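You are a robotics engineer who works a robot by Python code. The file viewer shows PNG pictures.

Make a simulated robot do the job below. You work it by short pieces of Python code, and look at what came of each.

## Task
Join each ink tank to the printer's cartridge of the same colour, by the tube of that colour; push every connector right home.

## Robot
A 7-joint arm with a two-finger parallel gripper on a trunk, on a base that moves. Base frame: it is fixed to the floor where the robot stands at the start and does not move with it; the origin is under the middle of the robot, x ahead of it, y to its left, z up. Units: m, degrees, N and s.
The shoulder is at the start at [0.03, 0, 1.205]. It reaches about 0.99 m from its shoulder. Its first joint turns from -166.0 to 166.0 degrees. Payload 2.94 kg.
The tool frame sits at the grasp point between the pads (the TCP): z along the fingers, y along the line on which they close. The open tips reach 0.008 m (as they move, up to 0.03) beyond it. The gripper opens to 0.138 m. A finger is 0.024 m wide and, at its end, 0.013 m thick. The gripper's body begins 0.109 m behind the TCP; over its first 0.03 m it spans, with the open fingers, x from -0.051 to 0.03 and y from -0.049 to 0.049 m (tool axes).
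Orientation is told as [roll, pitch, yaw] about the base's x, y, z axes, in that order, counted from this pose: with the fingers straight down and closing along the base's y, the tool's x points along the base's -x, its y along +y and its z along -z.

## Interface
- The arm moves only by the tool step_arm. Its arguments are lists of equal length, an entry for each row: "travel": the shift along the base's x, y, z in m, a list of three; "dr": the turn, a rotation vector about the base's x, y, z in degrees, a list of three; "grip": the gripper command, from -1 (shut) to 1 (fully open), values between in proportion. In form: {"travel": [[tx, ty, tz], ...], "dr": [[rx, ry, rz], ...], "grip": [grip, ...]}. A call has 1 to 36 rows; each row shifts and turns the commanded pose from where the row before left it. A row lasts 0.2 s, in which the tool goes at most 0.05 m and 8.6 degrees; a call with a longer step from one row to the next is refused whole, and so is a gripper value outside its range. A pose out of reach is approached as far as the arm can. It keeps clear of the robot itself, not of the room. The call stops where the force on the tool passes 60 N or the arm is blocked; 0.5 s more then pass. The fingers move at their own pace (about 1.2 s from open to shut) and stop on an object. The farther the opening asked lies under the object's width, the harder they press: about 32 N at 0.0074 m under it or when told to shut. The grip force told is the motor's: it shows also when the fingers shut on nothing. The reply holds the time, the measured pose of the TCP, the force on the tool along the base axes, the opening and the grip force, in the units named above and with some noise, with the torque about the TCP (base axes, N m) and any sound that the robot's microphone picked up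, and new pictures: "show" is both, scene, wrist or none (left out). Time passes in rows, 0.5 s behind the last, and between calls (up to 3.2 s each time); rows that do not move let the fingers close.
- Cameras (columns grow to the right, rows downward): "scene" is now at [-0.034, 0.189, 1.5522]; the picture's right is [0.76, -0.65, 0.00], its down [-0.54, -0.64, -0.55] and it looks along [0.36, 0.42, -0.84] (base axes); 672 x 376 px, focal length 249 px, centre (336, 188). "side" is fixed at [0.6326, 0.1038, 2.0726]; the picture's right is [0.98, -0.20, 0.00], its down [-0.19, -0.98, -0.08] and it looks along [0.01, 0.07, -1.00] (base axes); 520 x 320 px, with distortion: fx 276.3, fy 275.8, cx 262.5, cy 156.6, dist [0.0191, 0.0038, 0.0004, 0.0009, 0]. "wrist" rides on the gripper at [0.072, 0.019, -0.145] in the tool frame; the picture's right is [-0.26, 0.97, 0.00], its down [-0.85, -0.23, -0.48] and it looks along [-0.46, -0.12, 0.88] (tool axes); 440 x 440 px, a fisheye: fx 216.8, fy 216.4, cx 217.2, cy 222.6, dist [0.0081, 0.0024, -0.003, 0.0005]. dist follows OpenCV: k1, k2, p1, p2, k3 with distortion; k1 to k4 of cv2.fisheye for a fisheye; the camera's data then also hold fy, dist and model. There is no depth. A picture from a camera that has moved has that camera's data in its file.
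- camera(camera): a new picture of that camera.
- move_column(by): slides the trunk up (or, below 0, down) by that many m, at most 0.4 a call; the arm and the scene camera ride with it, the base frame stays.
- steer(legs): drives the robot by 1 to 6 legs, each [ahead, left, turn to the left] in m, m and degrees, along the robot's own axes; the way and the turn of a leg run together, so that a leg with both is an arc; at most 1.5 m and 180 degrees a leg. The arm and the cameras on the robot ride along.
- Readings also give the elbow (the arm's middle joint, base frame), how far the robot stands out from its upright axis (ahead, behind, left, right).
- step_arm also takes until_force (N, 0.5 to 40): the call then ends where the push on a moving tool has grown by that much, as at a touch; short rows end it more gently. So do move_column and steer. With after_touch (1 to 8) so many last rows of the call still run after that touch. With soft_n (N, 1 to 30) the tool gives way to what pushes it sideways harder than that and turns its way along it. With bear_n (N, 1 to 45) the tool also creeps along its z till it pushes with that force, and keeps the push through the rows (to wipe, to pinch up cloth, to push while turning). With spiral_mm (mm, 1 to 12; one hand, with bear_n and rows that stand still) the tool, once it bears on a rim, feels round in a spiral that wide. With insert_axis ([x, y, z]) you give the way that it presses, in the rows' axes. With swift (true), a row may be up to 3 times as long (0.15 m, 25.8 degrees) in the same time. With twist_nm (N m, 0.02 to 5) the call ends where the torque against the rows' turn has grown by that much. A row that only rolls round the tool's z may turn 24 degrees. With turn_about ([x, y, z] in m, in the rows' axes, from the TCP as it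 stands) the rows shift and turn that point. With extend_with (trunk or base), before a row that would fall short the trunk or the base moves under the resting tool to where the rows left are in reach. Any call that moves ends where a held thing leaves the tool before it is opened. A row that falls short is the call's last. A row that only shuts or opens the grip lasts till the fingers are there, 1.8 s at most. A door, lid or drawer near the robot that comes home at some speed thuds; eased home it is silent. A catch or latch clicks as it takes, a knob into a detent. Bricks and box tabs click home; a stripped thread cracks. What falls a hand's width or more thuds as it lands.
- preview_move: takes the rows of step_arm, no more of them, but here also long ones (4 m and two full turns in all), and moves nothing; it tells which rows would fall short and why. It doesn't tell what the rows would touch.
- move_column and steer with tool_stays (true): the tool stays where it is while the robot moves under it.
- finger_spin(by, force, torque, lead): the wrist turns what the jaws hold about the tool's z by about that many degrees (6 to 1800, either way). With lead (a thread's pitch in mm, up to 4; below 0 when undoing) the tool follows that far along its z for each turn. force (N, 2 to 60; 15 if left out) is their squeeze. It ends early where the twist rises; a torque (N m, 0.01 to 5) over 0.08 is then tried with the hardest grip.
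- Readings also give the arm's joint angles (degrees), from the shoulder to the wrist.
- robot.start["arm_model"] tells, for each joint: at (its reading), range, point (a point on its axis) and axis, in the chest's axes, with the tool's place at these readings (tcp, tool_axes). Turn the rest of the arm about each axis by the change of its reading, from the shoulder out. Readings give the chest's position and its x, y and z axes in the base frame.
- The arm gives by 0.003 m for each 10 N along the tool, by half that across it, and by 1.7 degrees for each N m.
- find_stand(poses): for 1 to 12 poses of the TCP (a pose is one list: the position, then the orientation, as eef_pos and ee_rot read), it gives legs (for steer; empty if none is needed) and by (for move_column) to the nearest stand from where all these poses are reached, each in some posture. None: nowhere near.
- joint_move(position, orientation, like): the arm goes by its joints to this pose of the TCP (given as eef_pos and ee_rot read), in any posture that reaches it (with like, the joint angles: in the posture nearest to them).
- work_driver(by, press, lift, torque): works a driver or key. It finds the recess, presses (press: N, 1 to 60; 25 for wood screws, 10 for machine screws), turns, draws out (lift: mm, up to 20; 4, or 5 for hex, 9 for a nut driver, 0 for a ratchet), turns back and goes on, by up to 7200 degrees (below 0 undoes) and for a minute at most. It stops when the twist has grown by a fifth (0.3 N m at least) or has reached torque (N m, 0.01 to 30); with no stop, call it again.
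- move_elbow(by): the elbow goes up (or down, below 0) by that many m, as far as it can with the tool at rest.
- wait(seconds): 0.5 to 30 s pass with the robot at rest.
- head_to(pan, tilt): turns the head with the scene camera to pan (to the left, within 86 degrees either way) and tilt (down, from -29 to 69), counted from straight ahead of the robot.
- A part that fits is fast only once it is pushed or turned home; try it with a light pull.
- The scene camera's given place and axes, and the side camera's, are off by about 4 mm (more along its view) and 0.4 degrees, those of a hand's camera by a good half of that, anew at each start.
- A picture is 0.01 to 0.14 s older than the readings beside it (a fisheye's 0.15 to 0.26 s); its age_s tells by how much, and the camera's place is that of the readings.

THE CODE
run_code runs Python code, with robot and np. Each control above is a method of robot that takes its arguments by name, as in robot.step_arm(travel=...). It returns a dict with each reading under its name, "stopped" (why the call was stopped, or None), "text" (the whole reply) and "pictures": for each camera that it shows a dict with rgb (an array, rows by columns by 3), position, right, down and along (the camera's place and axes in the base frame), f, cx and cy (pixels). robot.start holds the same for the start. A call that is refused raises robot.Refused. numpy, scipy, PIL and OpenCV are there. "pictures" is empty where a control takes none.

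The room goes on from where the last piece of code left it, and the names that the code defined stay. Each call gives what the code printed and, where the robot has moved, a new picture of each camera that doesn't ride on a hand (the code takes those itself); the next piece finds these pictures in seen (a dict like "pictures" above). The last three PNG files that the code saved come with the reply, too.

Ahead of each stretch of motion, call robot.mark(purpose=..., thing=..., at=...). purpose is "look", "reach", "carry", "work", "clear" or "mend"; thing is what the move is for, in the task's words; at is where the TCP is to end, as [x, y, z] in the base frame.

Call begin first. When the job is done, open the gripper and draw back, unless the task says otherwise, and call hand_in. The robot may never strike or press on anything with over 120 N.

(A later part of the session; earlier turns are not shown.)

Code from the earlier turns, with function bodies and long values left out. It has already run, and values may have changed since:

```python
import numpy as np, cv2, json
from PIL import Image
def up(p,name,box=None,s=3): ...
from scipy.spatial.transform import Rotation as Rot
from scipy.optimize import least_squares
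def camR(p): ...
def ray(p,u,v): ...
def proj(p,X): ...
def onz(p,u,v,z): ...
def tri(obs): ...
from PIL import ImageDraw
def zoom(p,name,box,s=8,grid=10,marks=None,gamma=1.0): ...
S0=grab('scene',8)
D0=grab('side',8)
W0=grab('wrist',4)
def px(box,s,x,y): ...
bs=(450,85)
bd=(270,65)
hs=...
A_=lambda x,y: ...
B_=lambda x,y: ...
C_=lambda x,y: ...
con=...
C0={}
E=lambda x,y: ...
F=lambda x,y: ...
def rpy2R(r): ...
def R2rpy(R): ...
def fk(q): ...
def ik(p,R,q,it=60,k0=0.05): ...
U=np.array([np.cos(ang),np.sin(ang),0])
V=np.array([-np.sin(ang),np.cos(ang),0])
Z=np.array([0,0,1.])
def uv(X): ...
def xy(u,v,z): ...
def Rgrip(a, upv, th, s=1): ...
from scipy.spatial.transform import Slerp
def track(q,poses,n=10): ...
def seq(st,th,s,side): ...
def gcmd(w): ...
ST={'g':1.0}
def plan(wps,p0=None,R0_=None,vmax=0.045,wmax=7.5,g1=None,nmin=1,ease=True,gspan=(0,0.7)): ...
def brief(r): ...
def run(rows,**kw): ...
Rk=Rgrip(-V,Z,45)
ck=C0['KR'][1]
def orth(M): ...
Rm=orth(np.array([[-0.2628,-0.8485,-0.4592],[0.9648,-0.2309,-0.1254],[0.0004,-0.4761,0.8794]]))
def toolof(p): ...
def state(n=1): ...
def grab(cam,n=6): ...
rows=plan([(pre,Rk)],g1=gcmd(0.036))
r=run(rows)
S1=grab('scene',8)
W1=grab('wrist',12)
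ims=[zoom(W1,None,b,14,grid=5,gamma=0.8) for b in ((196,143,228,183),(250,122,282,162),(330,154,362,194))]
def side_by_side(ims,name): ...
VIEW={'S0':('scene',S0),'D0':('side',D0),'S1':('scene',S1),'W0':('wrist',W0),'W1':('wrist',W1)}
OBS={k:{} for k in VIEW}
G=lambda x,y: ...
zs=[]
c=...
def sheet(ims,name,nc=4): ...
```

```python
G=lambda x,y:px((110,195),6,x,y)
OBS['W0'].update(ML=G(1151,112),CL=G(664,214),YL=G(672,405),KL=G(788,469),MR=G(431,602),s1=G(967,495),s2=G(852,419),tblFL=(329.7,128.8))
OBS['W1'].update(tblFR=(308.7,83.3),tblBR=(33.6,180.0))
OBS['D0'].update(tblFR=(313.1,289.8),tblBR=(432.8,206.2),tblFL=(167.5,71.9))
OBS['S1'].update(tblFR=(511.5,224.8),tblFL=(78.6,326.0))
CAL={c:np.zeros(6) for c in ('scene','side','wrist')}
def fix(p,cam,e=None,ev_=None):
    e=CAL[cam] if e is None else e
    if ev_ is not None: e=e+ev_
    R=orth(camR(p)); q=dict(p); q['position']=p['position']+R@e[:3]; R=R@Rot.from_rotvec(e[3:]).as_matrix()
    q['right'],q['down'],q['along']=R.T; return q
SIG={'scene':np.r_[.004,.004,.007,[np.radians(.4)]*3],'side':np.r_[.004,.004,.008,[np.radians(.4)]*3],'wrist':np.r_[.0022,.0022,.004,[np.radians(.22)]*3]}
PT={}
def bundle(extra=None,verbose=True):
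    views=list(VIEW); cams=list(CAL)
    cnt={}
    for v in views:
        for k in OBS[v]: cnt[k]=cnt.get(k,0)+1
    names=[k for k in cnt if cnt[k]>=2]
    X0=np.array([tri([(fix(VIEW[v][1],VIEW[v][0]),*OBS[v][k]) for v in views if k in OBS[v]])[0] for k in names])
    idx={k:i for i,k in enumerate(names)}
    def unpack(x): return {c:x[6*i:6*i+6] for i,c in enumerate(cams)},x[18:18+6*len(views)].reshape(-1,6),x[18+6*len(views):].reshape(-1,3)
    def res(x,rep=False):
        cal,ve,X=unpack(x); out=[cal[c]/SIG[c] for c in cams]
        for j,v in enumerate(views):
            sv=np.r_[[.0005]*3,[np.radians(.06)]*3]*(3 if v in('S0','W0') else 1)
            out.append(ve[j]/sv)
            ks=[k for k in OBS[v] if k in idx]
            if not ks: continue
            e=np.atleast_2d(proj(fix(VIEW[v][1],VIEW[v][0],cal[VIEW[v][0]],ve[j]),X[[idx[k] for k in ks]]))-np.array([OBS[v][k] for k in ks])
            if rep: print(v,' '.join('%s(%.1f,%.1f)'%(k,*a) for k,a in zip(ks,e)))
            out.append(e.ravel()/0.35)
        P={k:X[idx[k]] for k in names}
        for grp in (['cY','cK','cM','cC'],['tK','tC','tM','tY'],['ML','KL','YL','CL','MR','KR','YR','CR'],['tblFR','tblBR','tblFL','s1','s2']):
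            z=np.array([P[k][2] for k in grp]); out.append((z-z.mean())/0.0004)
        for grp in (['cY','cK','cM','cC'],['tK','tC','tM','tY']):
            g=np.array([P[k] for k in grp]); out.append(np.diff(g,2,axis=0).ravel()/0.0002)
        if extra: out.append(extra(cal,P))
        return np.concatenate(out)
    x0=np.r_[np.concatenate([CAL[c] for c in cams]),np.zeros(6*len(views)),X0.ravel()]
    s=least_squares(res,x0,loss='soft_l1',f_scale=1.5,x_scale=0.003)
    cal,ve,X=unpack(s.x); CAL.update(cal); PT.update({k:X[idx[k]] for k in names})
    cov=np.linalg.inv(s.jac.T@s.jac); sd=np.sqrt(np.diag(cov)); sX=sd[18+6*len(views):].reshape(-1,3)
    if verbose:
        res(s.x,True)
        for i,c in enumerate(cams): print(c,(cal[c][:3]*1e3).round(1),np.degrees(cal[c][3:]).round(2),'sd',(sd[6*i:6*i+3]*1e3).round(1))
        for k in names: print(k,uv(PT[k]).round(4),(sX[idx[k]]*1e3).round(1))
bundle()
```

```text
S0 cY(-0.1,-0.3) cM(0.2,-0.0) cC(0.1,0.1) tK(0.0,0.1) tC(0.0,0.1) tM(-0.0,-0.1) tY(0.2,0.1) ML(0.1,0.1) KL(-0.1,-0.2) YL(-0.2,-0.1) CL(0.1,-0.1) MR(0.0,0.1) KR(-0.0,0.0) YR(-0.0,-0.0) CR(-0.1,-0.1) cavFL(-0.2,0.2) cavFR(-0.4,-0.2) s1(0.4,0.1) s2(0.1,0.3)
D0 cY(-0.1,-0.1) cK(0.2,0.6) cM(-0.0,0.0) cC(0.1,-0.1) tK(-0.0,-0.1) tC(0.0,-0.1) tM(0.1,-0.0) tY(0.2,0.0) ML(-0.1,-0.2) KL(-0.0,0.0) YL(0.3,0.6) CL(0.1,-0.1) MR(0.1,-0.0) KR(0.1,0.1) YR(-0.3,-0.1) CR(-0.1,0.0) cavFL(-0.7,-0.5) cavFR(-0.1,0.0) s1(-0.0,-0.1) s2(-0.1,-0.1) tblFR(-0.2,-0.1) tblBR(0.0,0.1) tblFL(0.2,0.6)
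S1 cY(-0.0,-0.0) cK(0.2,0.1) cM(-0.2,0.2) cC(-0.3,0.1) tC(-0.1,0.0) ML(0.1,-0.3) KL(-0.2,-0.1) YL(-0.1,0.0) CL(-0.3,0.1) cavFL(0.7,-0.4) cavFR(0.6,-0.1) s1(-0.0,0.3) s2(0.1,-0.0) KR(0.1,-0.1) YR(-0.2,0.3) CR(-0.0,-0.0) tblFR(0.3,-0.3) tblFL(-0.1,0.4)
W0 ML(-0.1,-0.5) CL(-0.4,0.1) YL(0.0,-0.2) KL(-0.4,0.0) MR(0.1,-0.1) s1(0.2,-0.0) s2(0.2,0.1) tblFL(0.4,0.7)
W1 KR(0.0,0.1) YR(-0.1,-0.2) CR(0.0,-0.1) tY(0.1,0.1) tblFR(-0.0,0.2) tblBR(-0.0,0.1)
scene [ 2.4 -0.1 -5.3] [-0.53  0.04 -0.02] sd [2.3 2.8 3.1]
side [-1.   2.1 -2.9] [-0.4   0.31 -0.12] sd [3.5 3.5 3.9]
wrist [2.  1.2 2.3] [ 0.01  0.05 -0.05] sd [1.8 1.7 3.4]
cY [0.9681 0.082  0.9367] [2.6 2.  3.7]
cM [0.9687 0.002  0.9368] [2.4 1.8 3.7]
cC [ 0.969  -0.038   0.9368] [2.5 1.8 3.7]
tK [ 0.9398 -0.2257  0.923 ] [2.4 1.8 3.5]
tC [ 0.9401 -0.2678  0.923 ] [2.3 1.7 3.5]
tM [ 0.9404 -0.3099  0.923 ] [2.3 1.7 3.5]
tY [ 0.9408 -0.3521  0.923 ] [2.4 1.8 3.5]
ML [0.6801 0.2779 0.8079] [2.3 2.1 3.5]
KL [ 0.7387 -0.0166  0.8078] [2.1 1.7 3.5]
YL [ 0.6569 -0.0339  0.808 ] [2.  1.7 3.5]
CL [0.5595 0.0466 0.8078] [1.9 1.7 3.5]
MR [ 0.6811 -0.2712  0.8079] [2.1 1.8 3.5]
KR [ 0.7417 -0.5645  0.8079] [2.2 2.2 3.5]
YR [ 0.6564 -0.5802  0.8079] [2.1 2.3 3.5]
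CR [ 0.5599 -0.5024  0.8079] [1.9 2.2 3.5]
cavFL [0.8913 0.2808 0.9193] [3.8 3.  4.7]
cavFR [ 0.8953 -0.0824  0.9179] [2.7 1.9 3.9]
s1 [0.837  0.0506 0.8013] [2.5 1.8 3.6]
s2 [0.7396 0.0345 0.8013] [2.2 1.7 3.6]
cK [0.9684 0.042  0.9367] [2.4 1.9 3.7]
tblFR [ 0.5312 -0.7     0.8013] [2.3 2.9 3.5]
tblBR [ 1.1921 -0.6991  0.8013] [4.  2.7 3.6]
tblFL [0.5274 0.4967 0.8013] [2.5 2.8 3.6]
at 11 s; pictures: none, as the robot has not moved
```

```python
def toolcam(p):
    q=fix(p,'wrist'); R=p['tR']; t=p['tp']; o=dict(q); o['position']=R.T@(q['position']-t)
    for k in ('right','down','along'): o[k]=R.T@q[k]
    return o
W0['tp'],W0['tR']=toolof(W0)
def onplane(p,u,v,n,c):
    o,d=ray(p,u,v); n=np.array(n,float); return o+d*(c-o@n)/(d@n)
tc=toolcam(W1); print(tc['position'])
for nm,uv_,y in (('L+',(190.9,193.5),-.018),('L-',(199.6,217.5),-.018),('R+',(234.5,182),.018)):
    print(nm,'on y',onplane(tc,*uv_,[0,1,0],y).round(4),'on x',onplane(tc,*uv_,[1,0,0],.012 if '+' in nm else -.012).round(4))
for nm,uv_,y in (('L+',(131.3,219.3),-.069),('L-',(142.6,242.8),-.069),('R+',(302.6,175.5),.069),('R-',(304.5,204),.069)):
    print(nm,'on y',onplane(tc,*uv_,[0,1,0],y).round(4),'on x',onplane(tc,*uv_,[1,0,0],.012 if '+' in nm else -.012).round(4))
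sheet([zoom(W1,None,(160,180,210,250),12,grid=5,gamma=.7),zoom(W1,None,(225,170,275,240),12,grid=5,gamma=.7)],'a.png')
f=fix(W1,'wrist')
for nm,pts in (('Y',[(262,129.3),(263.8,133.0),(267.9,145),(269.2,150.5)]),('K',[(210.2,150.7),(211.3,155),(213.5,167.3),(214.5,173.7)]),('C',[(340,160.2),(342.5,165),(348,179),(350.3,184.8)])):
    print(nm,[uv(onz(f,*p_,z)).round(4).tolist() for p_,z in zip(pts,(0.809,0.814,0.813,0.811))])
```

```text
[ 0.06860474  0.02089623 -0.1440917 ]
L+ on y [ 0.0113 -0.018   0.0295] on x [ 0.012  -0.0175  0.0273]
L- on y [-0.0136 -0.018   0.0312] on x [-0.012  -0.0172  0.0277]
R+ on y [-0.2729  0.018   0.8943] on x [0.012  0.0204 0.028 ]
L+ on y [ 0.0109 -0.069   0.0081] on x [ 0.012  -0.0673  0.0052]
L- on y [-0.013  -0.069   0.0077] on x [-0.012  -0.0679  0.0058]
R+ on y [ 0.0154  0.069  -0.0025] on x [0.012  0.0721 0.0067]
R- on y [-0.0085  0.069   0.0001] on x [-0.012   0.0712  0.0066]
Y [[0.6562, -0.6012, 0.809], [0.6569, -0.5895, 0.814], [0.6575, -0.5673, 0.813], [0.6581, -0.5588, 0.811]]
K [[0.7409, -0.5847, 0.809], [0.7402, -0.5729, 0.814], [0.741, -0.5521, 0.813], [0.7417, -0.5427, 0.811]]
C [[0.5595, -0.5213, 0.809], [0.5621, -0.5107, 0.814], [0.5625, -0.4888, 0.813], [0.5615, -0.4805, 0.811]]
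at 11 s; pictures: a.png
```

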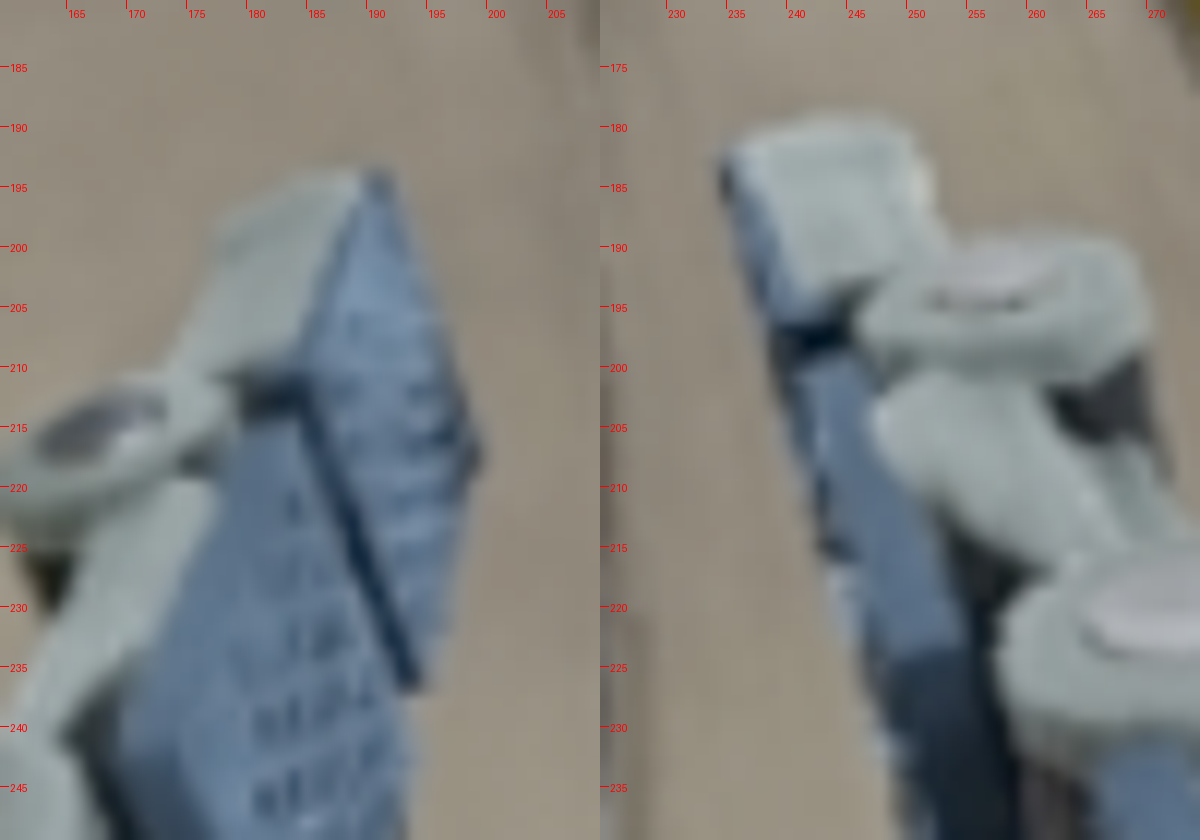

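```python
pm=np.array([0.0717,0.0192,-0.1453])
for w in (W0,W1): w['tp'],w['tR']=toolof(w)
NOM=dict(W1); NOM['position']=pm; NOM['right'],NOM['down'],NOM['along']=Rm.T
FING=[([.0117,-.018,.0297],(190.9,193.5)),([-.0117,-.018,.0297],(199.6,217.5)),([.0117,.018,.0297],(234.3,182)),
      ([.0117,-.069,.0077],(131.3,219.3)),([-.0117,-.069,.0077],(142.6,242.8)),([.0117,.069,.0077],(302.6,175.5)),([-.0117,.069,.0077],(304.5,204))]
def fres(cal,P=None): return (proj(fix(NOM,'wrist',cal['wrist']),np.array([f[0] for f in FING]))-np.array([f[1] for f in FING])).ravel()/0.8
bundle(fres); print((fres(CAL)*.8).round(1))
TH=55; ZT=0.8013; TIPZ=0.030; LB=0.0215; LT=0.011
def grasp_pose(c,a,th=None,back=0.0025,clear=0.001,zt=None):
    # c: body centre, a: horizontal direction to the tip
    th=TH if th is None else th; zt=ZT if zt is None else zt
    R=Rgrip(a,Z,th); c2=c+a*(LB/2-back); c2[2]=zt+clear+0.024*np.sin(np.radians(th))
    return c2-R@np.array([0.012,0,TIPZ]),R
```

```text
S0 cY(-0.1,-0.3) cM(0.2,-0.0) cC(0.1,0.1) tK(0.0,0.1) tC(0.0,0.1) tM(-0.0,-0.1) tY(0.2,0.1) ML(0.1,0.1) KL(-0.1,-0.2) YL(-0.2,-0.1) CL(0.1,-0.1) MR(-0.0,0.1) KR(-0.0,0.0) YR(-0.0,-0.0) CR(-0.1,-0.1) cavFL(-0.2,0.2) cavFR(-0.4,-0.2) s1(0.4,0.1) s2(0.1,0.3)
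D0 cY(-0.1,-0.1) cK(0.2,0.6) cM(-0.0,0.0) cC(0.1,-0.1) tK(-0.0,-0.1) tC(0.0,-0.1) tM(0.1,-0.0) tY(0.2,0.0) ML(-0.1,-0.2) KL(-0.0,0.0) YL(0.3,0.6) CL(0.1,-0.1) MR(0.1,-0.0) KR(0.1,0.0) YR(-0.3,-0.1) CR(-0.1,-0.0) cavFL(-0.7,-0.5) cavFR(-0.1,0.0) s1(-0.0,-0.1) s2(-0.1,-0.1) tblFR(-0.2,-0.1) tblBR(0.0,0.1) tblFL(0.1,0.5)
S1 cY(-0.1,-0.0) cK(0.2,0.1) cM(-0.2,0.2) cC(-0.3,0.1) tC(-0.1,0.0) ML(0.1,-0.3) KL(-0.2,-0.1) YL(-0.1,0.0) CL(-0.3,0.1) cavFL(0.7,-0.4) cavFR(0.6,-0.1) s1(-0.0,0.2) s2(0.1,-0.0) KR(0.1,-0.1) YR(-0.2,0.3) CR(-0.0,-0.0) tblFR(0.3,-0.3) tblFL(-0.1,0.4)
W0 ML(-0.1,-0.5) CL(-0.4,0.1) YL(0.0,-0.2) KL(-0.4,0.0) MR(0.1,-0.0) s1(0.2,-0.0) s2(0.3,0.1) tblFL(0.4,0.7)
W1 KR(0.0,0.1) YR(-0.1,-0.2) CR(0.0,-0.1) tY(0.1,0.1) tblFR(-0.0,0.2) tblBR(-0.0,0.1)
scene [ 2.9  1.  -2.8] [-0.55  0.06 -0.03] sd [2.2 2.6 2. ]
side [-0.5  2.4 -0.9] [-0.4   0.36 -0.11] sd [3.4 3.5 2.9]
wrist [0.9 1.2 5.8] [ 0.04  0.06 -0.01] sd [0.5 0.5 0.9]
cY [0.9696 0.0811 0.9335] [2.1 1.8 1.8]
cM [0.9702 0.0011 0.9335] [1.9 1.5 1.8]
cC [ 0.9705 -0.039   0.9336] [2.  1.5 1.8]
tK [ 0.9413 -0.2268  0.9198] [1.8 1.3 1.5]
tC [ 0.9416 -0.269   0.9198] [1.5 1.1 1.4]
tM [ 0.942  -0.3113  0.9198] [1.4 1.  1.4]
tY [ 0.9424 -0.3535  0.9198] [1.4 1.1 1.4]
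ML [0.6814 0.2772 0.8046] [2.  1.9 1.5]
KL [ 0.74   -0.0175  0.8045] [1.7 1.4 1.5]
YL [ 0.6582 -0.0348  0.8046] [1.5 1.3 1.5]
CL [0.5607 0.0457 0.8045] [1.5 1.5 1.5]
MR [ 0.6823 -0.2724  0.8046] [1.4 1.2 1.5]
KR [ 0.7431 -0.5661  0.8046] [1.  1.2 1.5]
YR [ 0.6577 -0.5818  0.8046] [1.  1.3 1.5]
CR [ 0.561  -0.5038  0.8046] [1.  1.2 1.5]
cavFL [0.8928 0.2801 0.9161] [3.5 2.9 3.3]
cavFR [ 0.8968 -0.0835  0.9147] [2.3 1.5 2.3]
s1 [0.8385 0.0497 0.798 ] [2.  1.5 1.6]
s2 [0.7409 0.0336 0.798 ] [1.8 1.5 1.6]
cK [0.9699 0.0411 0.9335] [1.9 1.6 1.8]
tblFR [ 0.5322 -0.7017  0.798 ] [1.3 1.9 1.6]
tblBR [ 1.194  -0.7012  0.798 ] [2.9 1.8 1.6]
tblFL [0.5286 0.4962 0.798 ] [2.2 2.7 1.7]
[ 1.1 -0.4  0.6 -0.5 -0.6  0.3 -0.5  0.1 -0.3 -0.1 -0.7  0.7  0.4  0.1]
at 11 s; pictures: none, as the robot has not moved
```

```python
ZT=0.7985
gp,gR=grasp_pose(PT['KR'],-V); print(uv(gp))
robot.mark(purpose='reach',thing='black tube, tank-end connector',at=gp.round(4).tolist())
appr=(-gR[:,2]+Z); appr/=np.linalg.norm(appr)
r=run(plan([(gp+0.03*appr,gR)],g1=gcmd(0.030),vmax=0.035))
W2=grab('wrist',10); print(uv(W2['tp']),uv(gp+0.03*appr),R2rpy(W2['tR']),R2rpy(gR))
up(W2,'a.png',None,2.5)
c=proj(fix(W2,'wrist'),PT['KR']); zoom(W2,'b.png',(c[0]-40,c[1]-30,c[0]+40,c[1]+50),14,grid=5,marks=c,gamma=.7)
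```

```text
[ 0.74305922 -0.54293262  0.82653712]
t 12.3 uvz [ 0.7437 -0.5293  0.852 ] rot [0.1, 55.1, 113.1] F [0.7 0.7 0. ] T [ 0.01 -0.03  0.  ] open 0.0302 gf 0.0 q [0.8, 54.6, -25.6, 88.0, -56.7, 39.8, -58.4] stopped None
   > joints allow a turn about the tool's z of: [310.0, -120.0]
[ 0.74520847 -0.52810084  0.85408823] [ 0.74305922 -0.52908016  0.85314744] [-2.80273486e-02  5.50416718e+01  1.13059855e+02] [6.36110936e-15 5.50000000e+01 1.12700000e+02]
at 12 s; pictures: scene, side, a.png, b.png
```

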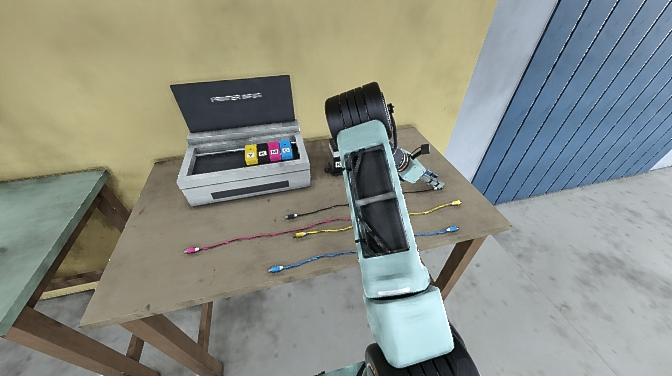

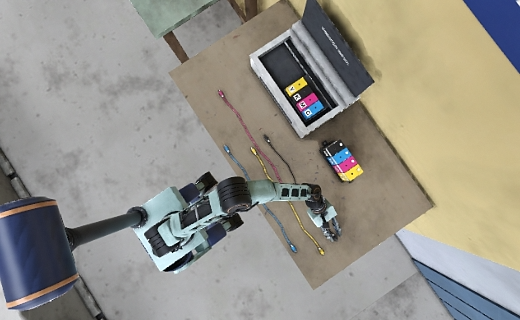

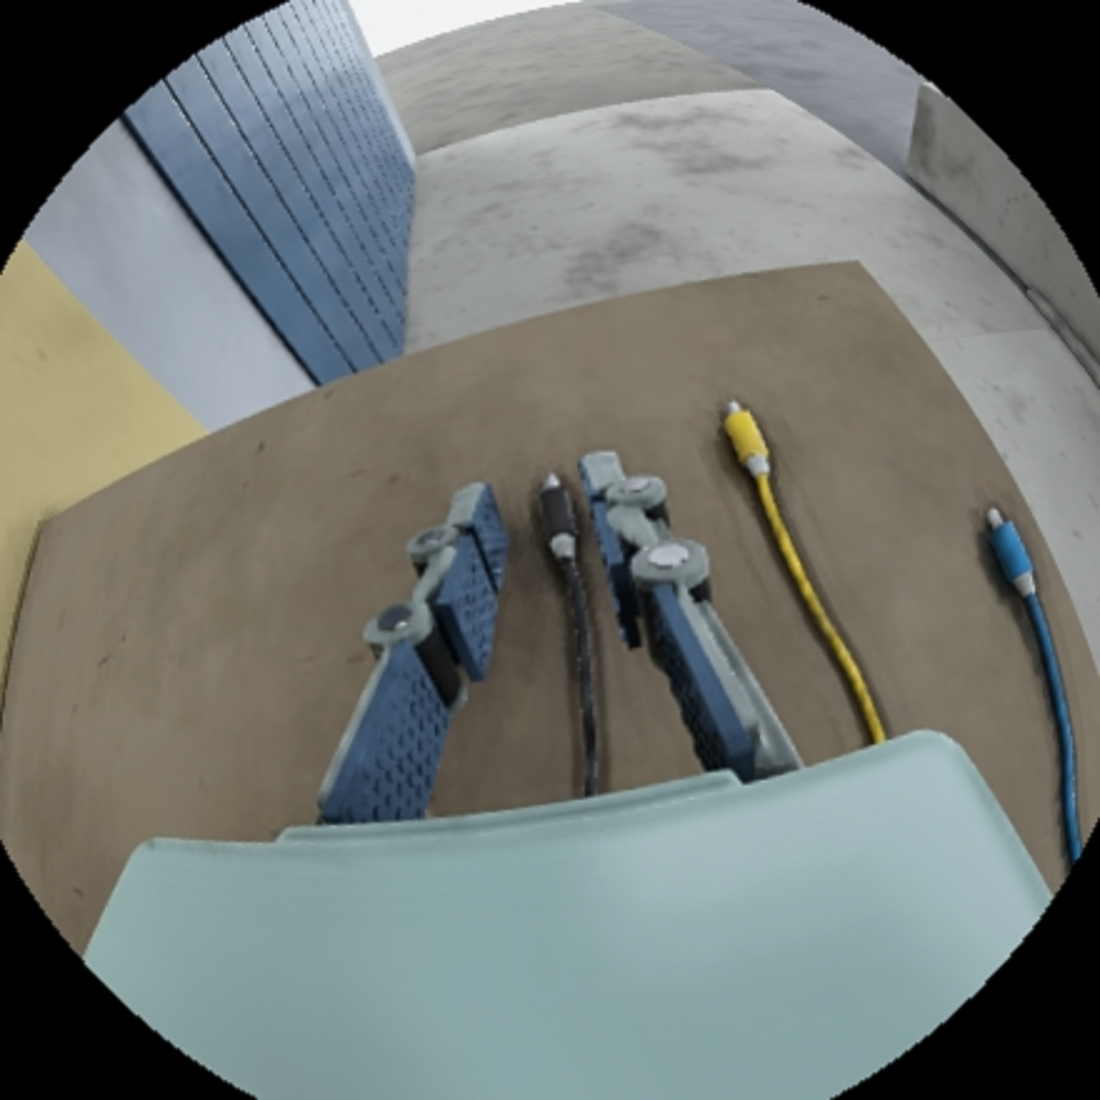

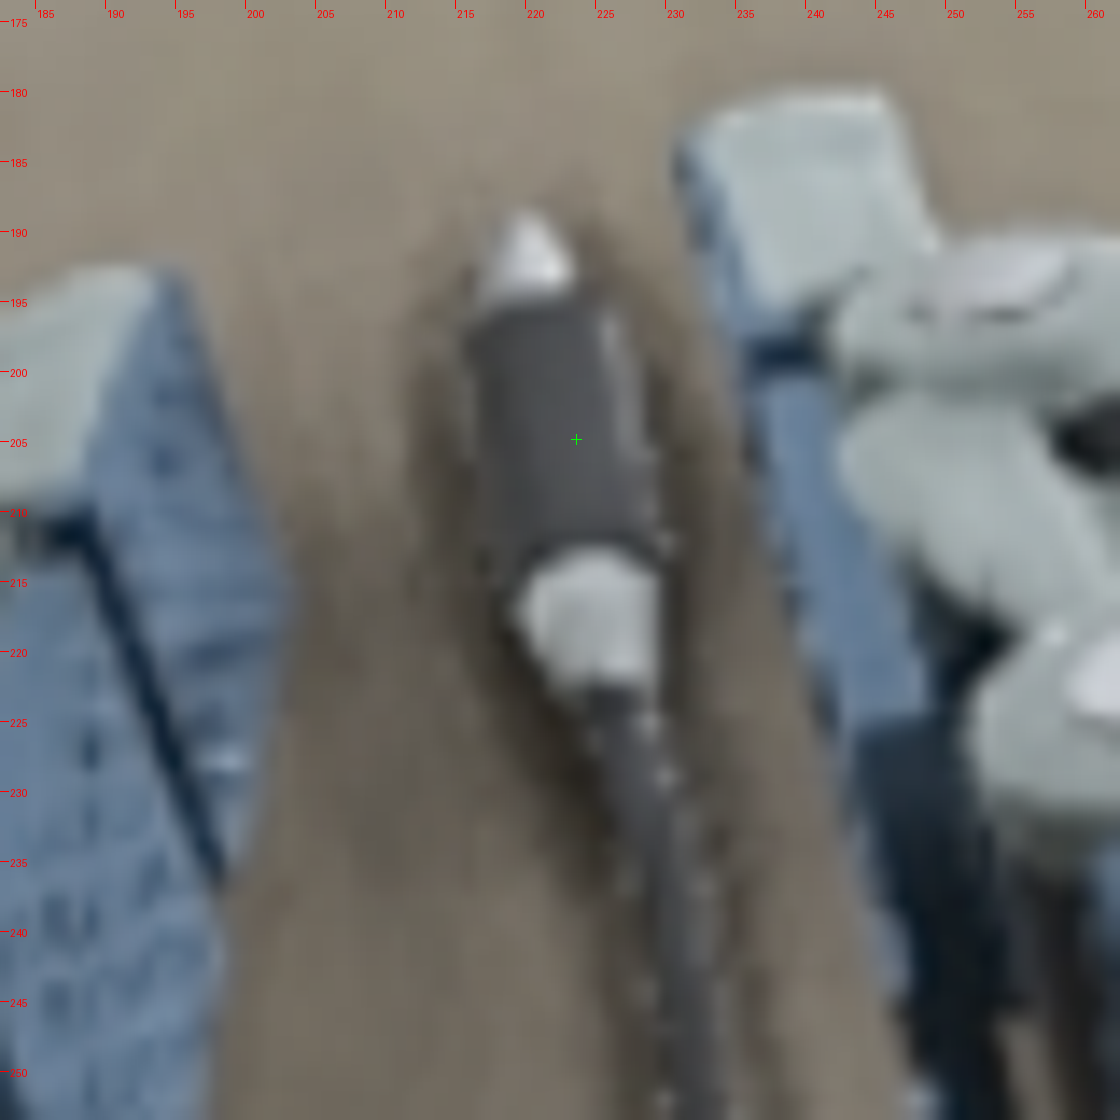

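```python
def ring(c,a,r,n=24):
    a=a/np.linalg.norm(a); b=np.cross(a,[0.3,0.5,0.81]); b/=np.linalg.norm(b); d=np.cross(a,b)
    t=np.linspace(0,2*np.pi,n+1); return c+r*(np.outer(np.cos(t),b)+np.outer(np.sin(t),d))
RBODY=0.006
def conn_rings(c,a):
    return [ring(c+a*s,a,r) for s,r in ((LB/2,RBODY),(-LB/2,RBODY),(LB/2+LT,0.0012),(LB/2+LT-0.004,0.003),(-LB/2-0.008,0.003))]
def overlay(p,cam,box,lines,s=14,gamma=.7,grid=5):
    box=[int(b) for b in box]; im=zoom(p,None,box,s,grid=grid,gamma=gamma); d=ImageDraw.Draw(im)
    for L in lines:
        q=(np.atleast_2d(proj(cam,L))-box[:2]+.5)*s; d.line([tuple(x) for x in q],fill=(0,255,0))
    return im
def cview(p,cam,c,a,h=22,s=12,extra=[]):
    m=proj(cam,c); return overlay(p,cam,(m[0]-h*.8,m[1]-h,m[0]+h*.8,m[1]+h),conn_rings(c,a)+extra,s)
f2=fix(W2,'wrist')
sheet([cview(W2,f2,PT[k],-V,s=13) for k in ('KR','YR','CR')]+[cview(W1,fix(W1,'wrist'),PT[k],-V,s=13) for k in ('KR','YR','CR')],'a.png',3)
sheet([zoom(W2,None,(c[0]-12,c[1]-12,c[0]+12,c[1]+12),12,grid=5) for c in (proj(f2,PT['tblFR']),proj(f2,PT['tblBR']))],'b.png')
```

```text
at 12 s; pictures: a.png, b.png
```

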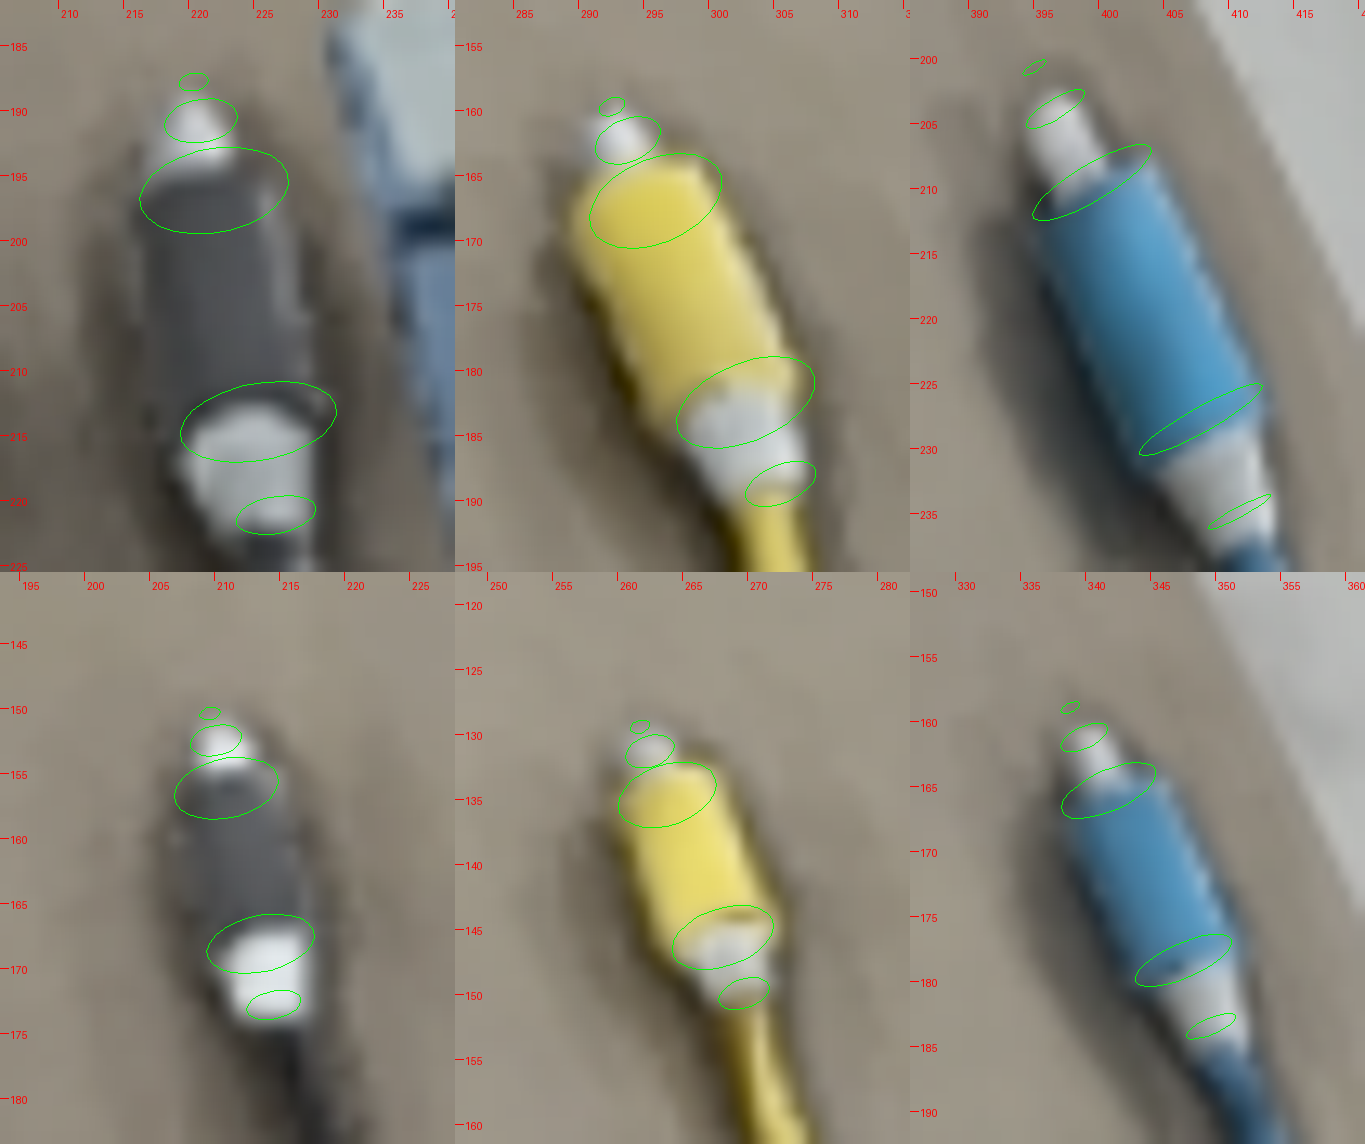

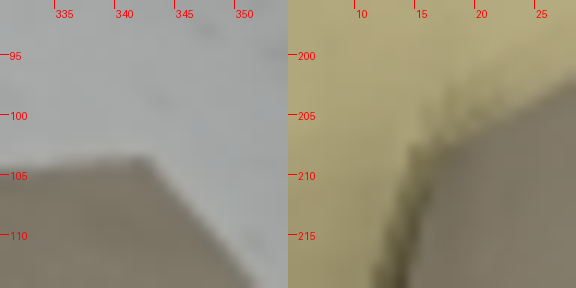

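```python
f1=fix(W1,'wrist')
VIEW['W2']=('wrist',W2)
OBS['W2']={k:tuple(proj(f2,PT[k])+d) for k,d in (('KR',(-.8,1.3)),('YR',(-.8,.3)),('CR',(.2,1.4)))}
OBS['W2'].update(tblFR=(342.8,103.3),tblBR=(17.0,208.6))
for k,d in (('KR',(.3,.9)),('YR',(0,.3)),('CR',(.4,1.0))): OBS['W1'][k]=tuple(proj(f1,PT[k])+d)
FING+= [([.0117,-.015,.0297],(194.6,192.4)),([-.0117,-.015,.0297],(203.6,217.0)),([.0117,.015,.0297],(230.6,183.3))]
bundle(fres); print((fres(CAL)*.8).round(1))
LB=0.022; LT=0.010
f2=fix(W2,'wrist'); print(uv(onz(f2,*OBS['W2']['KR'],PT['KR'][2])))
```

```text
S0 cY(-0.1,-0.3) cM(0.2,-0.0) cC(0.1,0.1) tK(-0.0,0.1) tC(0.0,0.2) tM(0.0,-0.0) tY(0.2,0.1) ML(0.1,0.1) KL(-0.1,-0.2) YL(-0.1,-0.1) CL(0.2,-0.1) MR(0.0,0.1) KR(-0.2,0.0) YR(0.2,-0.0) CR(-0.3,-0.1) cavFL(-0.2,0.2) cavFR(-0.4,-0.2) s1(0.4,0.1) s2(0.1,0.3)
D0 cY(-0.1,-0.1) cK(0.2,0.6) cM(-0.0,0.1) cC(0.1,-0.1) tK(-0.0,-0.1) tC(0.1,-0.1) tM(0.2,-0.0) tY(0.2,0.0) ML(-0.0,-0.2) KL(-0.0,0.0) YL(0.3,0.6) CL(0.1,-0.1) MR(0.1,-0.1) KR(-0.0,-0.1) YR(-0.3,-0.0) CR(-0.2,-0.1) cavFL(-0.7,-0.5) cavFR(-0.1,0.0) s1(-0.0,-0.1) s2(-0.2,-0.1) tblFR(-0.1,-0.0) tblBR(0.0,0.2) tblFL(0.1,0.6)
S1 cY(-0.1,-0.0) cK(0.2,0.1) cM(-0.2,0.2) cC(-0.3,0.1) tC(-0.0,0.0) ML(0.1,-0.3) KL(-0.2,-0.1) YL(-0.1,0.0) CL(-0.3,0.1) cavFL(0.7,-0.4) cavFR(0.6,-0.1) s1(-0.0,0.2) s2(0.0,-0.1) KR(-0.0,-0.1) YR(-0.1,0.2) CR(-0.1,0.0) tblFR(0.4,-0.4) tblFL(-0.1,0.4)
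W0 ML(-0.0,-0.5) CL(-0.3,0.1) YL(0.1,-0.2) KL(-0.4,0.0) MR(0.1,-0.1) s1(0.2,0.0) s2(0.2,0.1) tblFL(0.4,0.7)
W1 KR(-0.1,-0.1) YR(-0.1,-0.1) CR(0.0,-0.1) tY(0.1,0.2) tblFR(-0.0,0.1) tblBR(-0.0,0.2)
W2 KR(0.1,-0.0) YR(-0.0,0.1) CR(0.0,-0.1) tblFR(0.0,0.2) tblBR(0.0,-0.1)
scene [ 2.8  0.6 -2.3] [-0.55  0.02 -0.05] sd [2.2 2.6 1.9]
side [-0.4  2.2 -0.9] [-0.37  0.37 -0.15] sd [3.4 3.5 2.8]
wrist [1.2 0.9 5.9] [-0.   -0.02 -0.06] sd [0.5 0.5 0.9]
cY [0.97   0.0818 0.9336] [2.1 1.7 1.7]
cM [0.9707 0.0018 0.9336] [1.9 1.4 1.7]
cC [ 0.971  -0.0382  0.9337] [2.  1.5 1.7]
tK [ 0.9421 -0.2261  0.9196] [1.7 1.2 1.4]
tC [ 0.9425 -0.2684  0.9196] [1.4 1.  1.4]
tM [ 0.9429 -0.3107  0.9196] [1.3 0.9 1.3]
tY [ 0.9433 -0.3531  0.9195] [1.4 1.  1.3]
ML [0.6817 0.2776 0.8049] [2.  1.9 1.4]
KL [ 0.7404 -0.017   0.8048] [1.7 1.4 1.4]
YL [ 0.6586 -0.0343  0.8049] [1.5 1.3 1.4]
CL [0.5612 0.0461 0.8048] [1.5 1.5 1.4]
MR [ 0.6829 -0.2717  0.8049] [1.4 1.2 1.4]
KR [ 0.7436 -0.5647  0.8049] [0.8 0.9 1.4]
YR [ 0.6586 -0.5814  0.8049] [0.7 1.1 1.3]
CR [ 0.5617 -0.5027  0.8049] [0.9 0.9 1.3]
cavFL [0.893  0.2807 0.9162] [3.4 2.9 3.3]
cavFR [ 0.8973 -0.0828  0.9148] [2.3 1.5 2.3]
s1 [0.8386 0.0503 0.7985] [2.  1.5 1.4]
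s2 [0.7411 0.0342 0.7985] [1.8 1.4 1.4]
cK [0.9703 0.0418 0.9336] [1.9 1.5 1.7]
tblFR [ 0.5335 -0.7014  0.7985] [1.  1.7 1.4]
tblBR [ 1.1947 -0.7001  0.7985] [2.6 1.5 1.4]
tblFL [0.5286 0.4963 0.7985] [2.2 2.7 1.4]
[ 1.1 -0.3  0.5 -0.4 -0.6  0.4 -0.6  0.2 -0.4 -0.  -0.6  0.8  0.4  0.3
  0.7 -0.1 -0.2 -0.7 -0.4  0. ]
[ 0.74407214 -0.56478145  0.80486526]
at 12 s; pictures: none, as the robot has not moved
```

```python
def cat(*rs): return {k:sum((list(r[k]) for r in rs),[]) for k in ('travel','dr','grip')}
def lin(d,n,g=None):
    g=ST['g'] if g is None else g
    return dict(travel=[(np.asarray(d,float)/n).round(6).tolist()]*n,dr=[[0,0,0]]*n,grip=[g]*n)
cK=onz(f2,*OBS['W2']['KR'],PT['KR'][2])
gp,gR=grasp_pose(cK,-V,back=0.002,clear=0.0)
rows=cat(plan([(gp+0.004*Z,gR)],vmax=0.005,ease=False),lin(-0.008*Z,10))
robot.mark(purpose='reach',thing='black tube, tank-end connector',at=gp.round(4).tolist())
r=run(rows,until_force=2.5,show='wrist')
print('cam in reply',uv(toolof(r['pictures']['wrist'])[0]))
W3=grab('wrist',8); print(uv(W3['tp']),uv(gp))
f3=fix(W3,'wrist')
def pads(p,w): return [np.array([p['tp']+p['tR']@np.array([x,s*w/2,z]) for x,z in ((.012,0),(.012,TIPZ),(-.012,TIPZ),(-.012,0))]) for s in (-1,1)]
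cview(W3,f3,cK,-V,h=36,s=14,extra=pads(W3,0.03)).save('a.png')
```

```text
t 15.1 uvz [ 0.7416 -0.543   0.8262] rot [0.1, 55.1, 112.6] F [ 0.4 -0.5  0.9] T [ 0.01 -0.01  0.  ] open 0.0302 gf 0.0 q [2.1, 58.4, -26.0, 86.1, -57.1, 38.2, -56.7] stopped stopped in row 12: the force on the tool changed by as much as was asked; the commanded pose now lies on the row's line, as far along as the tool got
   > joints allow a turn about the tool's z of: [310.0, -120.0]
   > stopped in row 12: the force on the tool changed by as much as was asked; the commanded pose now lies on the row's line, as far along as the tool got
cam in reply [ 0.7435727  -0.5434978   0.82809848]
[ 0.7435727  -0.5434978   0.82809848] [ 0.74407214 -0.54232397  0.82553712]
at 15 s; pictures: scene, side, a.png
```

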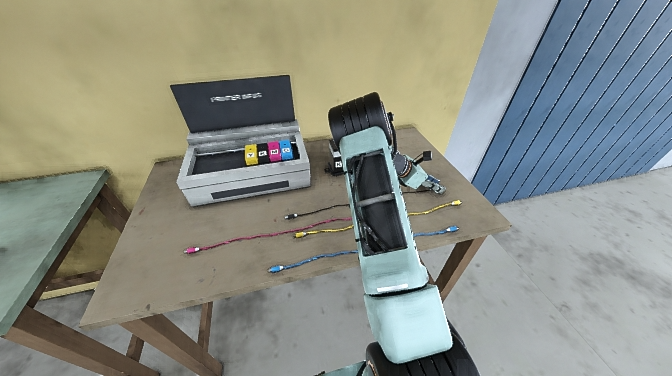

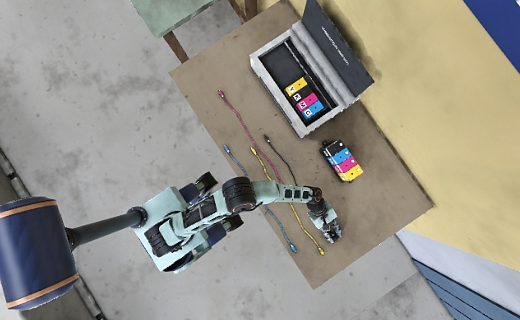

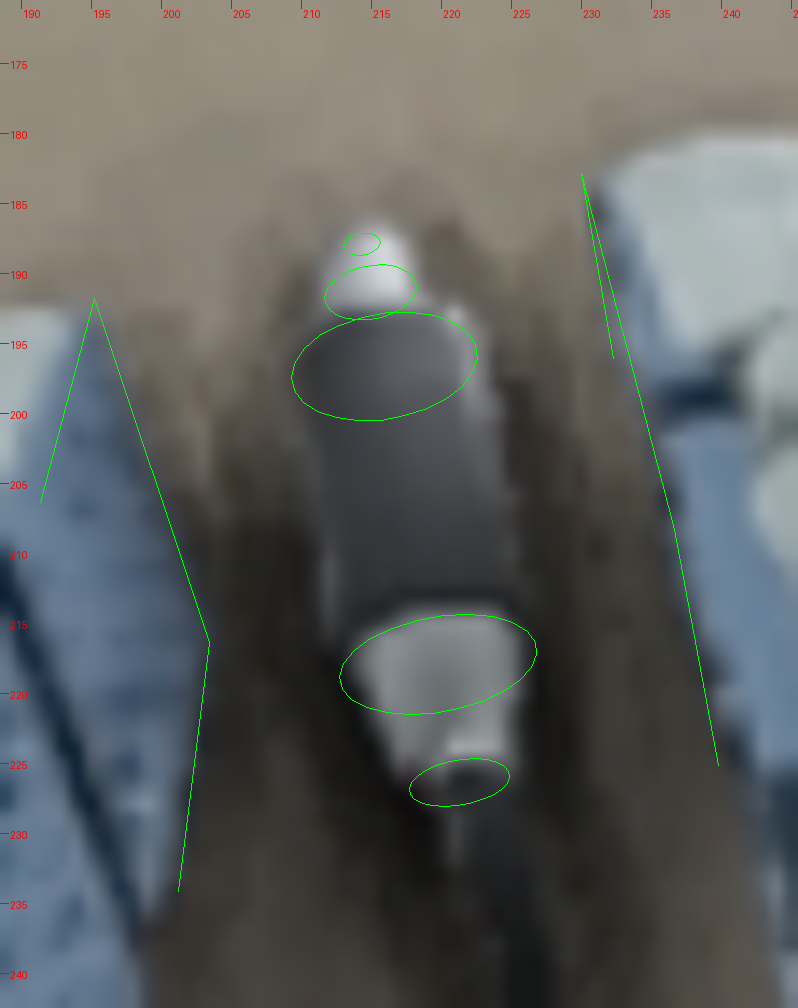

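```python
def toolaxes(th=None):
    th=np.radians(TH if th is None else th)
    return np.array([np.cos(th),0,np.sin(th)]),np.array([np.sin(th),0,-np.cos(th)])  # connector axis and 'up at pick' in tool frame
aT,nT=toolaxes(); c1T=np.array([-.012,0,TIPZ]); c2T=np.array([.012,0,TIPZ])
tc=toolcam(W3)
cT=onplane(tc,217.6,206.4,nT,nT@c1T+0.0058)
print(cT,'front face beyond c2',(cT-c2T)@aT+LB/2,'contact from body rear',(c1T-cT)@aT+LB/2+0.0058/np.tan(np.radians(TH)))
overlay(W3,tc,(188,172,245,242),conn_rings(cT,aT)).save('a.png')
```

```text
[-0.00554225 -0.00035815  0.02911064] front face beyond c2 0.00020965714450690322 contact from body rear 0.012085712104684303
at 15 s; pictures: a.png
```

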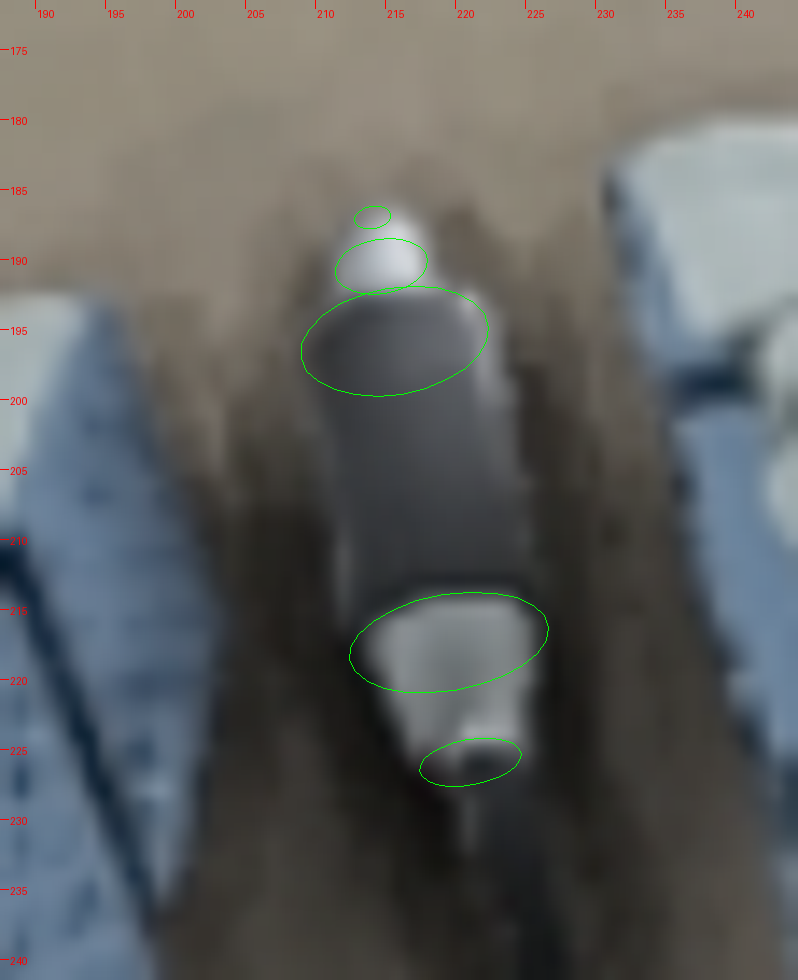

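```python
r=run(cat(lin(0.002*V+0.0003*Z,1),lin([0,0,0],1),lin([0,0,0],2,g=-1.0)))
W4=grab('wrist',8); print(uv(W4['tp']))
tc=toolcam(W4); cT2=cT+0.002*aT
overlay(W4,tc,(188,172,245,242),conn_rings(cT2,aT)).save('a.png')
```

```text
t 16.5 uvz [ 0.7421 -0.5402  0.828 ] rot [0.1, 55.1, 112.6] F [ 0.3 -0.4 -1.1] T [0.01 0.01 0.  ] open 0.012 gf 31.8 q [2.0, 58.3, -25.9, 86.1, -57.0, 38.4, -56.6] stopped None
   > mean force: [0.22, -0.24, 0.08]
   > joints allow a turn about the tool's z of: [310.0, -120.0]
[ 0.74351675 -0.54147224  0.82715738]
at 17 s; pictures: scene, side, a.png
```

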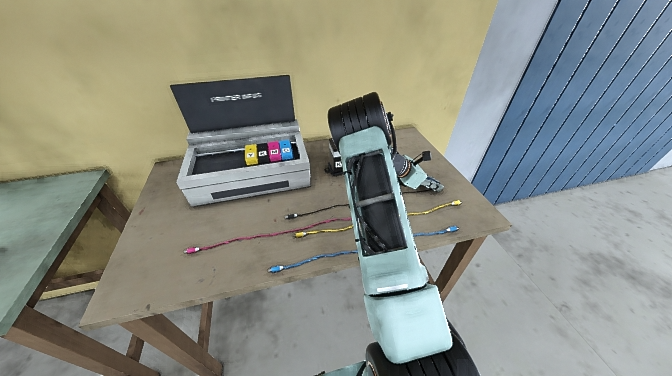

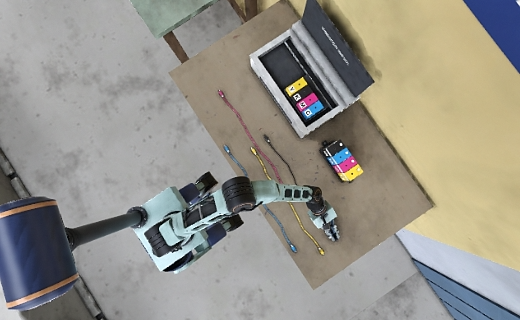

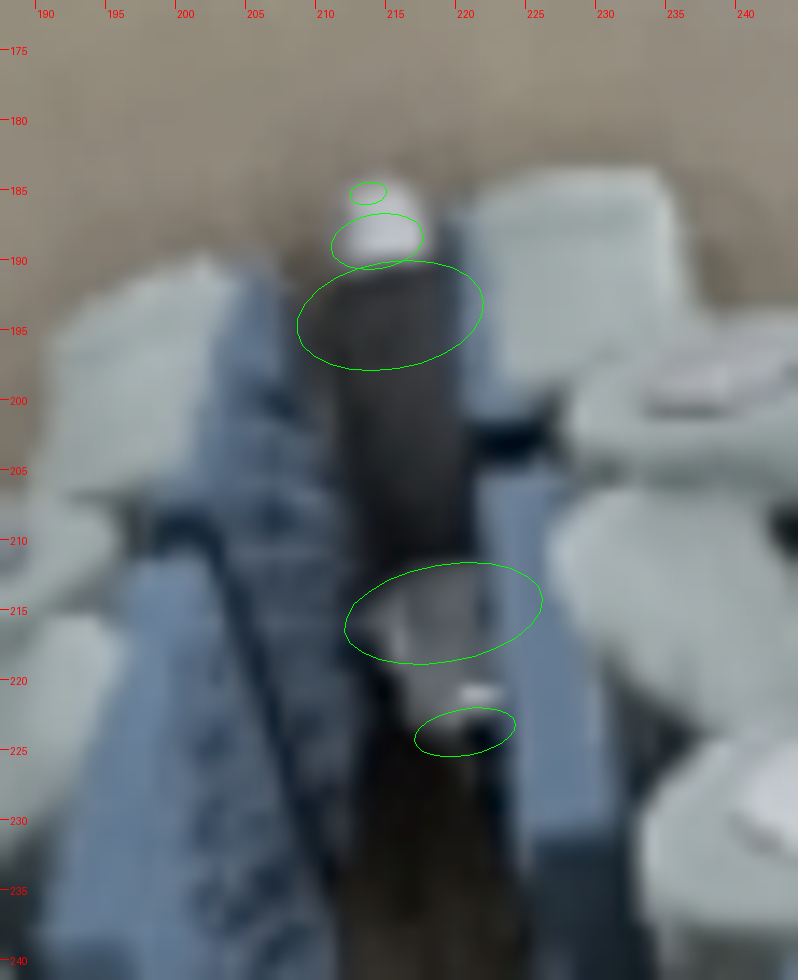

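```python
ang2=np.arctan2(*(PT['tK']-PT['tY'])[[1,0]]); print(np.degrees(ang2)-90, np.degrees(np.arctan2(*(PT['cY']-PT['cC'])[[1,0]]))-90)
Ri=Rgrip(-Z,-U,TH)
tipT=cT2+aT*(LB/2+LT); tipT[1]=0
def at_tip(X,R): return (np.asarray(X)-R@tipT,R)
def mid(Ra,Rb,s): return Slerp([0,1],Rot.from_matrix([Ra,Rb]))(s).as_matrix()
p0,Rn=state()
wps=[at_tip(xy(0.748,-0.565,0.87),mid(Rn,Ri,0.12)),at_tip(xy(0.83,-0.38,0.99),mid(Rn,Ri,0.7)),at_tip(PT['tK']+0.05*Z-0.025*U,Ri)]
rows=plan(wps,vmax=0.035,wmax=7); print(len(rows['grip']))
pv=robot.preview_move(**rows)['text']; print(pv)
if 'every row' in pv:
    robot.mark(purpose='carry',thing='black tube connector to the black tank',at=at_tip(PT['tK']+0.004*Z,Ri)[0].round(4).tolist())
    r=run(rows)
    W5=grab('wrist',8); print(uv(W5['tp']),uv(wps[-1][0]),R2rpy(W5['tR']),R2rpy(Ri))
    up(W5,'a.png',None,2.5); f5=fix(W5,'wrist')
    overlay(W5,toolcam(W5),(188,172,245,242),conn_rings(cT2,aT)).save('b.png')
    zoom(W5,'c.png',(150,130,330,215),8,grid=5,marks=proj(f5,[PT[k] for k in('tK','tC','tM','tY')]),gamma=.7)
```

```text
23.27445603875647 23.168242222461984
20
every row is in reach
t 21.0 uvz [ 0.8955 -0.2252  1.0131] rot [0.1, -35.1, 22.7] F [ 0.2  0.8 -0.2] T [-0.04 -0.01 -0.03] open 0.012 gf 32.0 q [8.9, 28.8, -1.5, 86.5, 12.3, 30.6, -18.1] stopped None
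   > joints allow a turn about the tool's z of: [220.0, -200.0]
[ 0.89665132 -0.22482261  1.01372229] [ 0.89581662 -0.22611353  1.01326814] [  0.18239761 -35.06816286  22.79331777] [  0.  -35.   22.7]
at 21 s; pictures: scene, side, a.png, b.png, c.png
```

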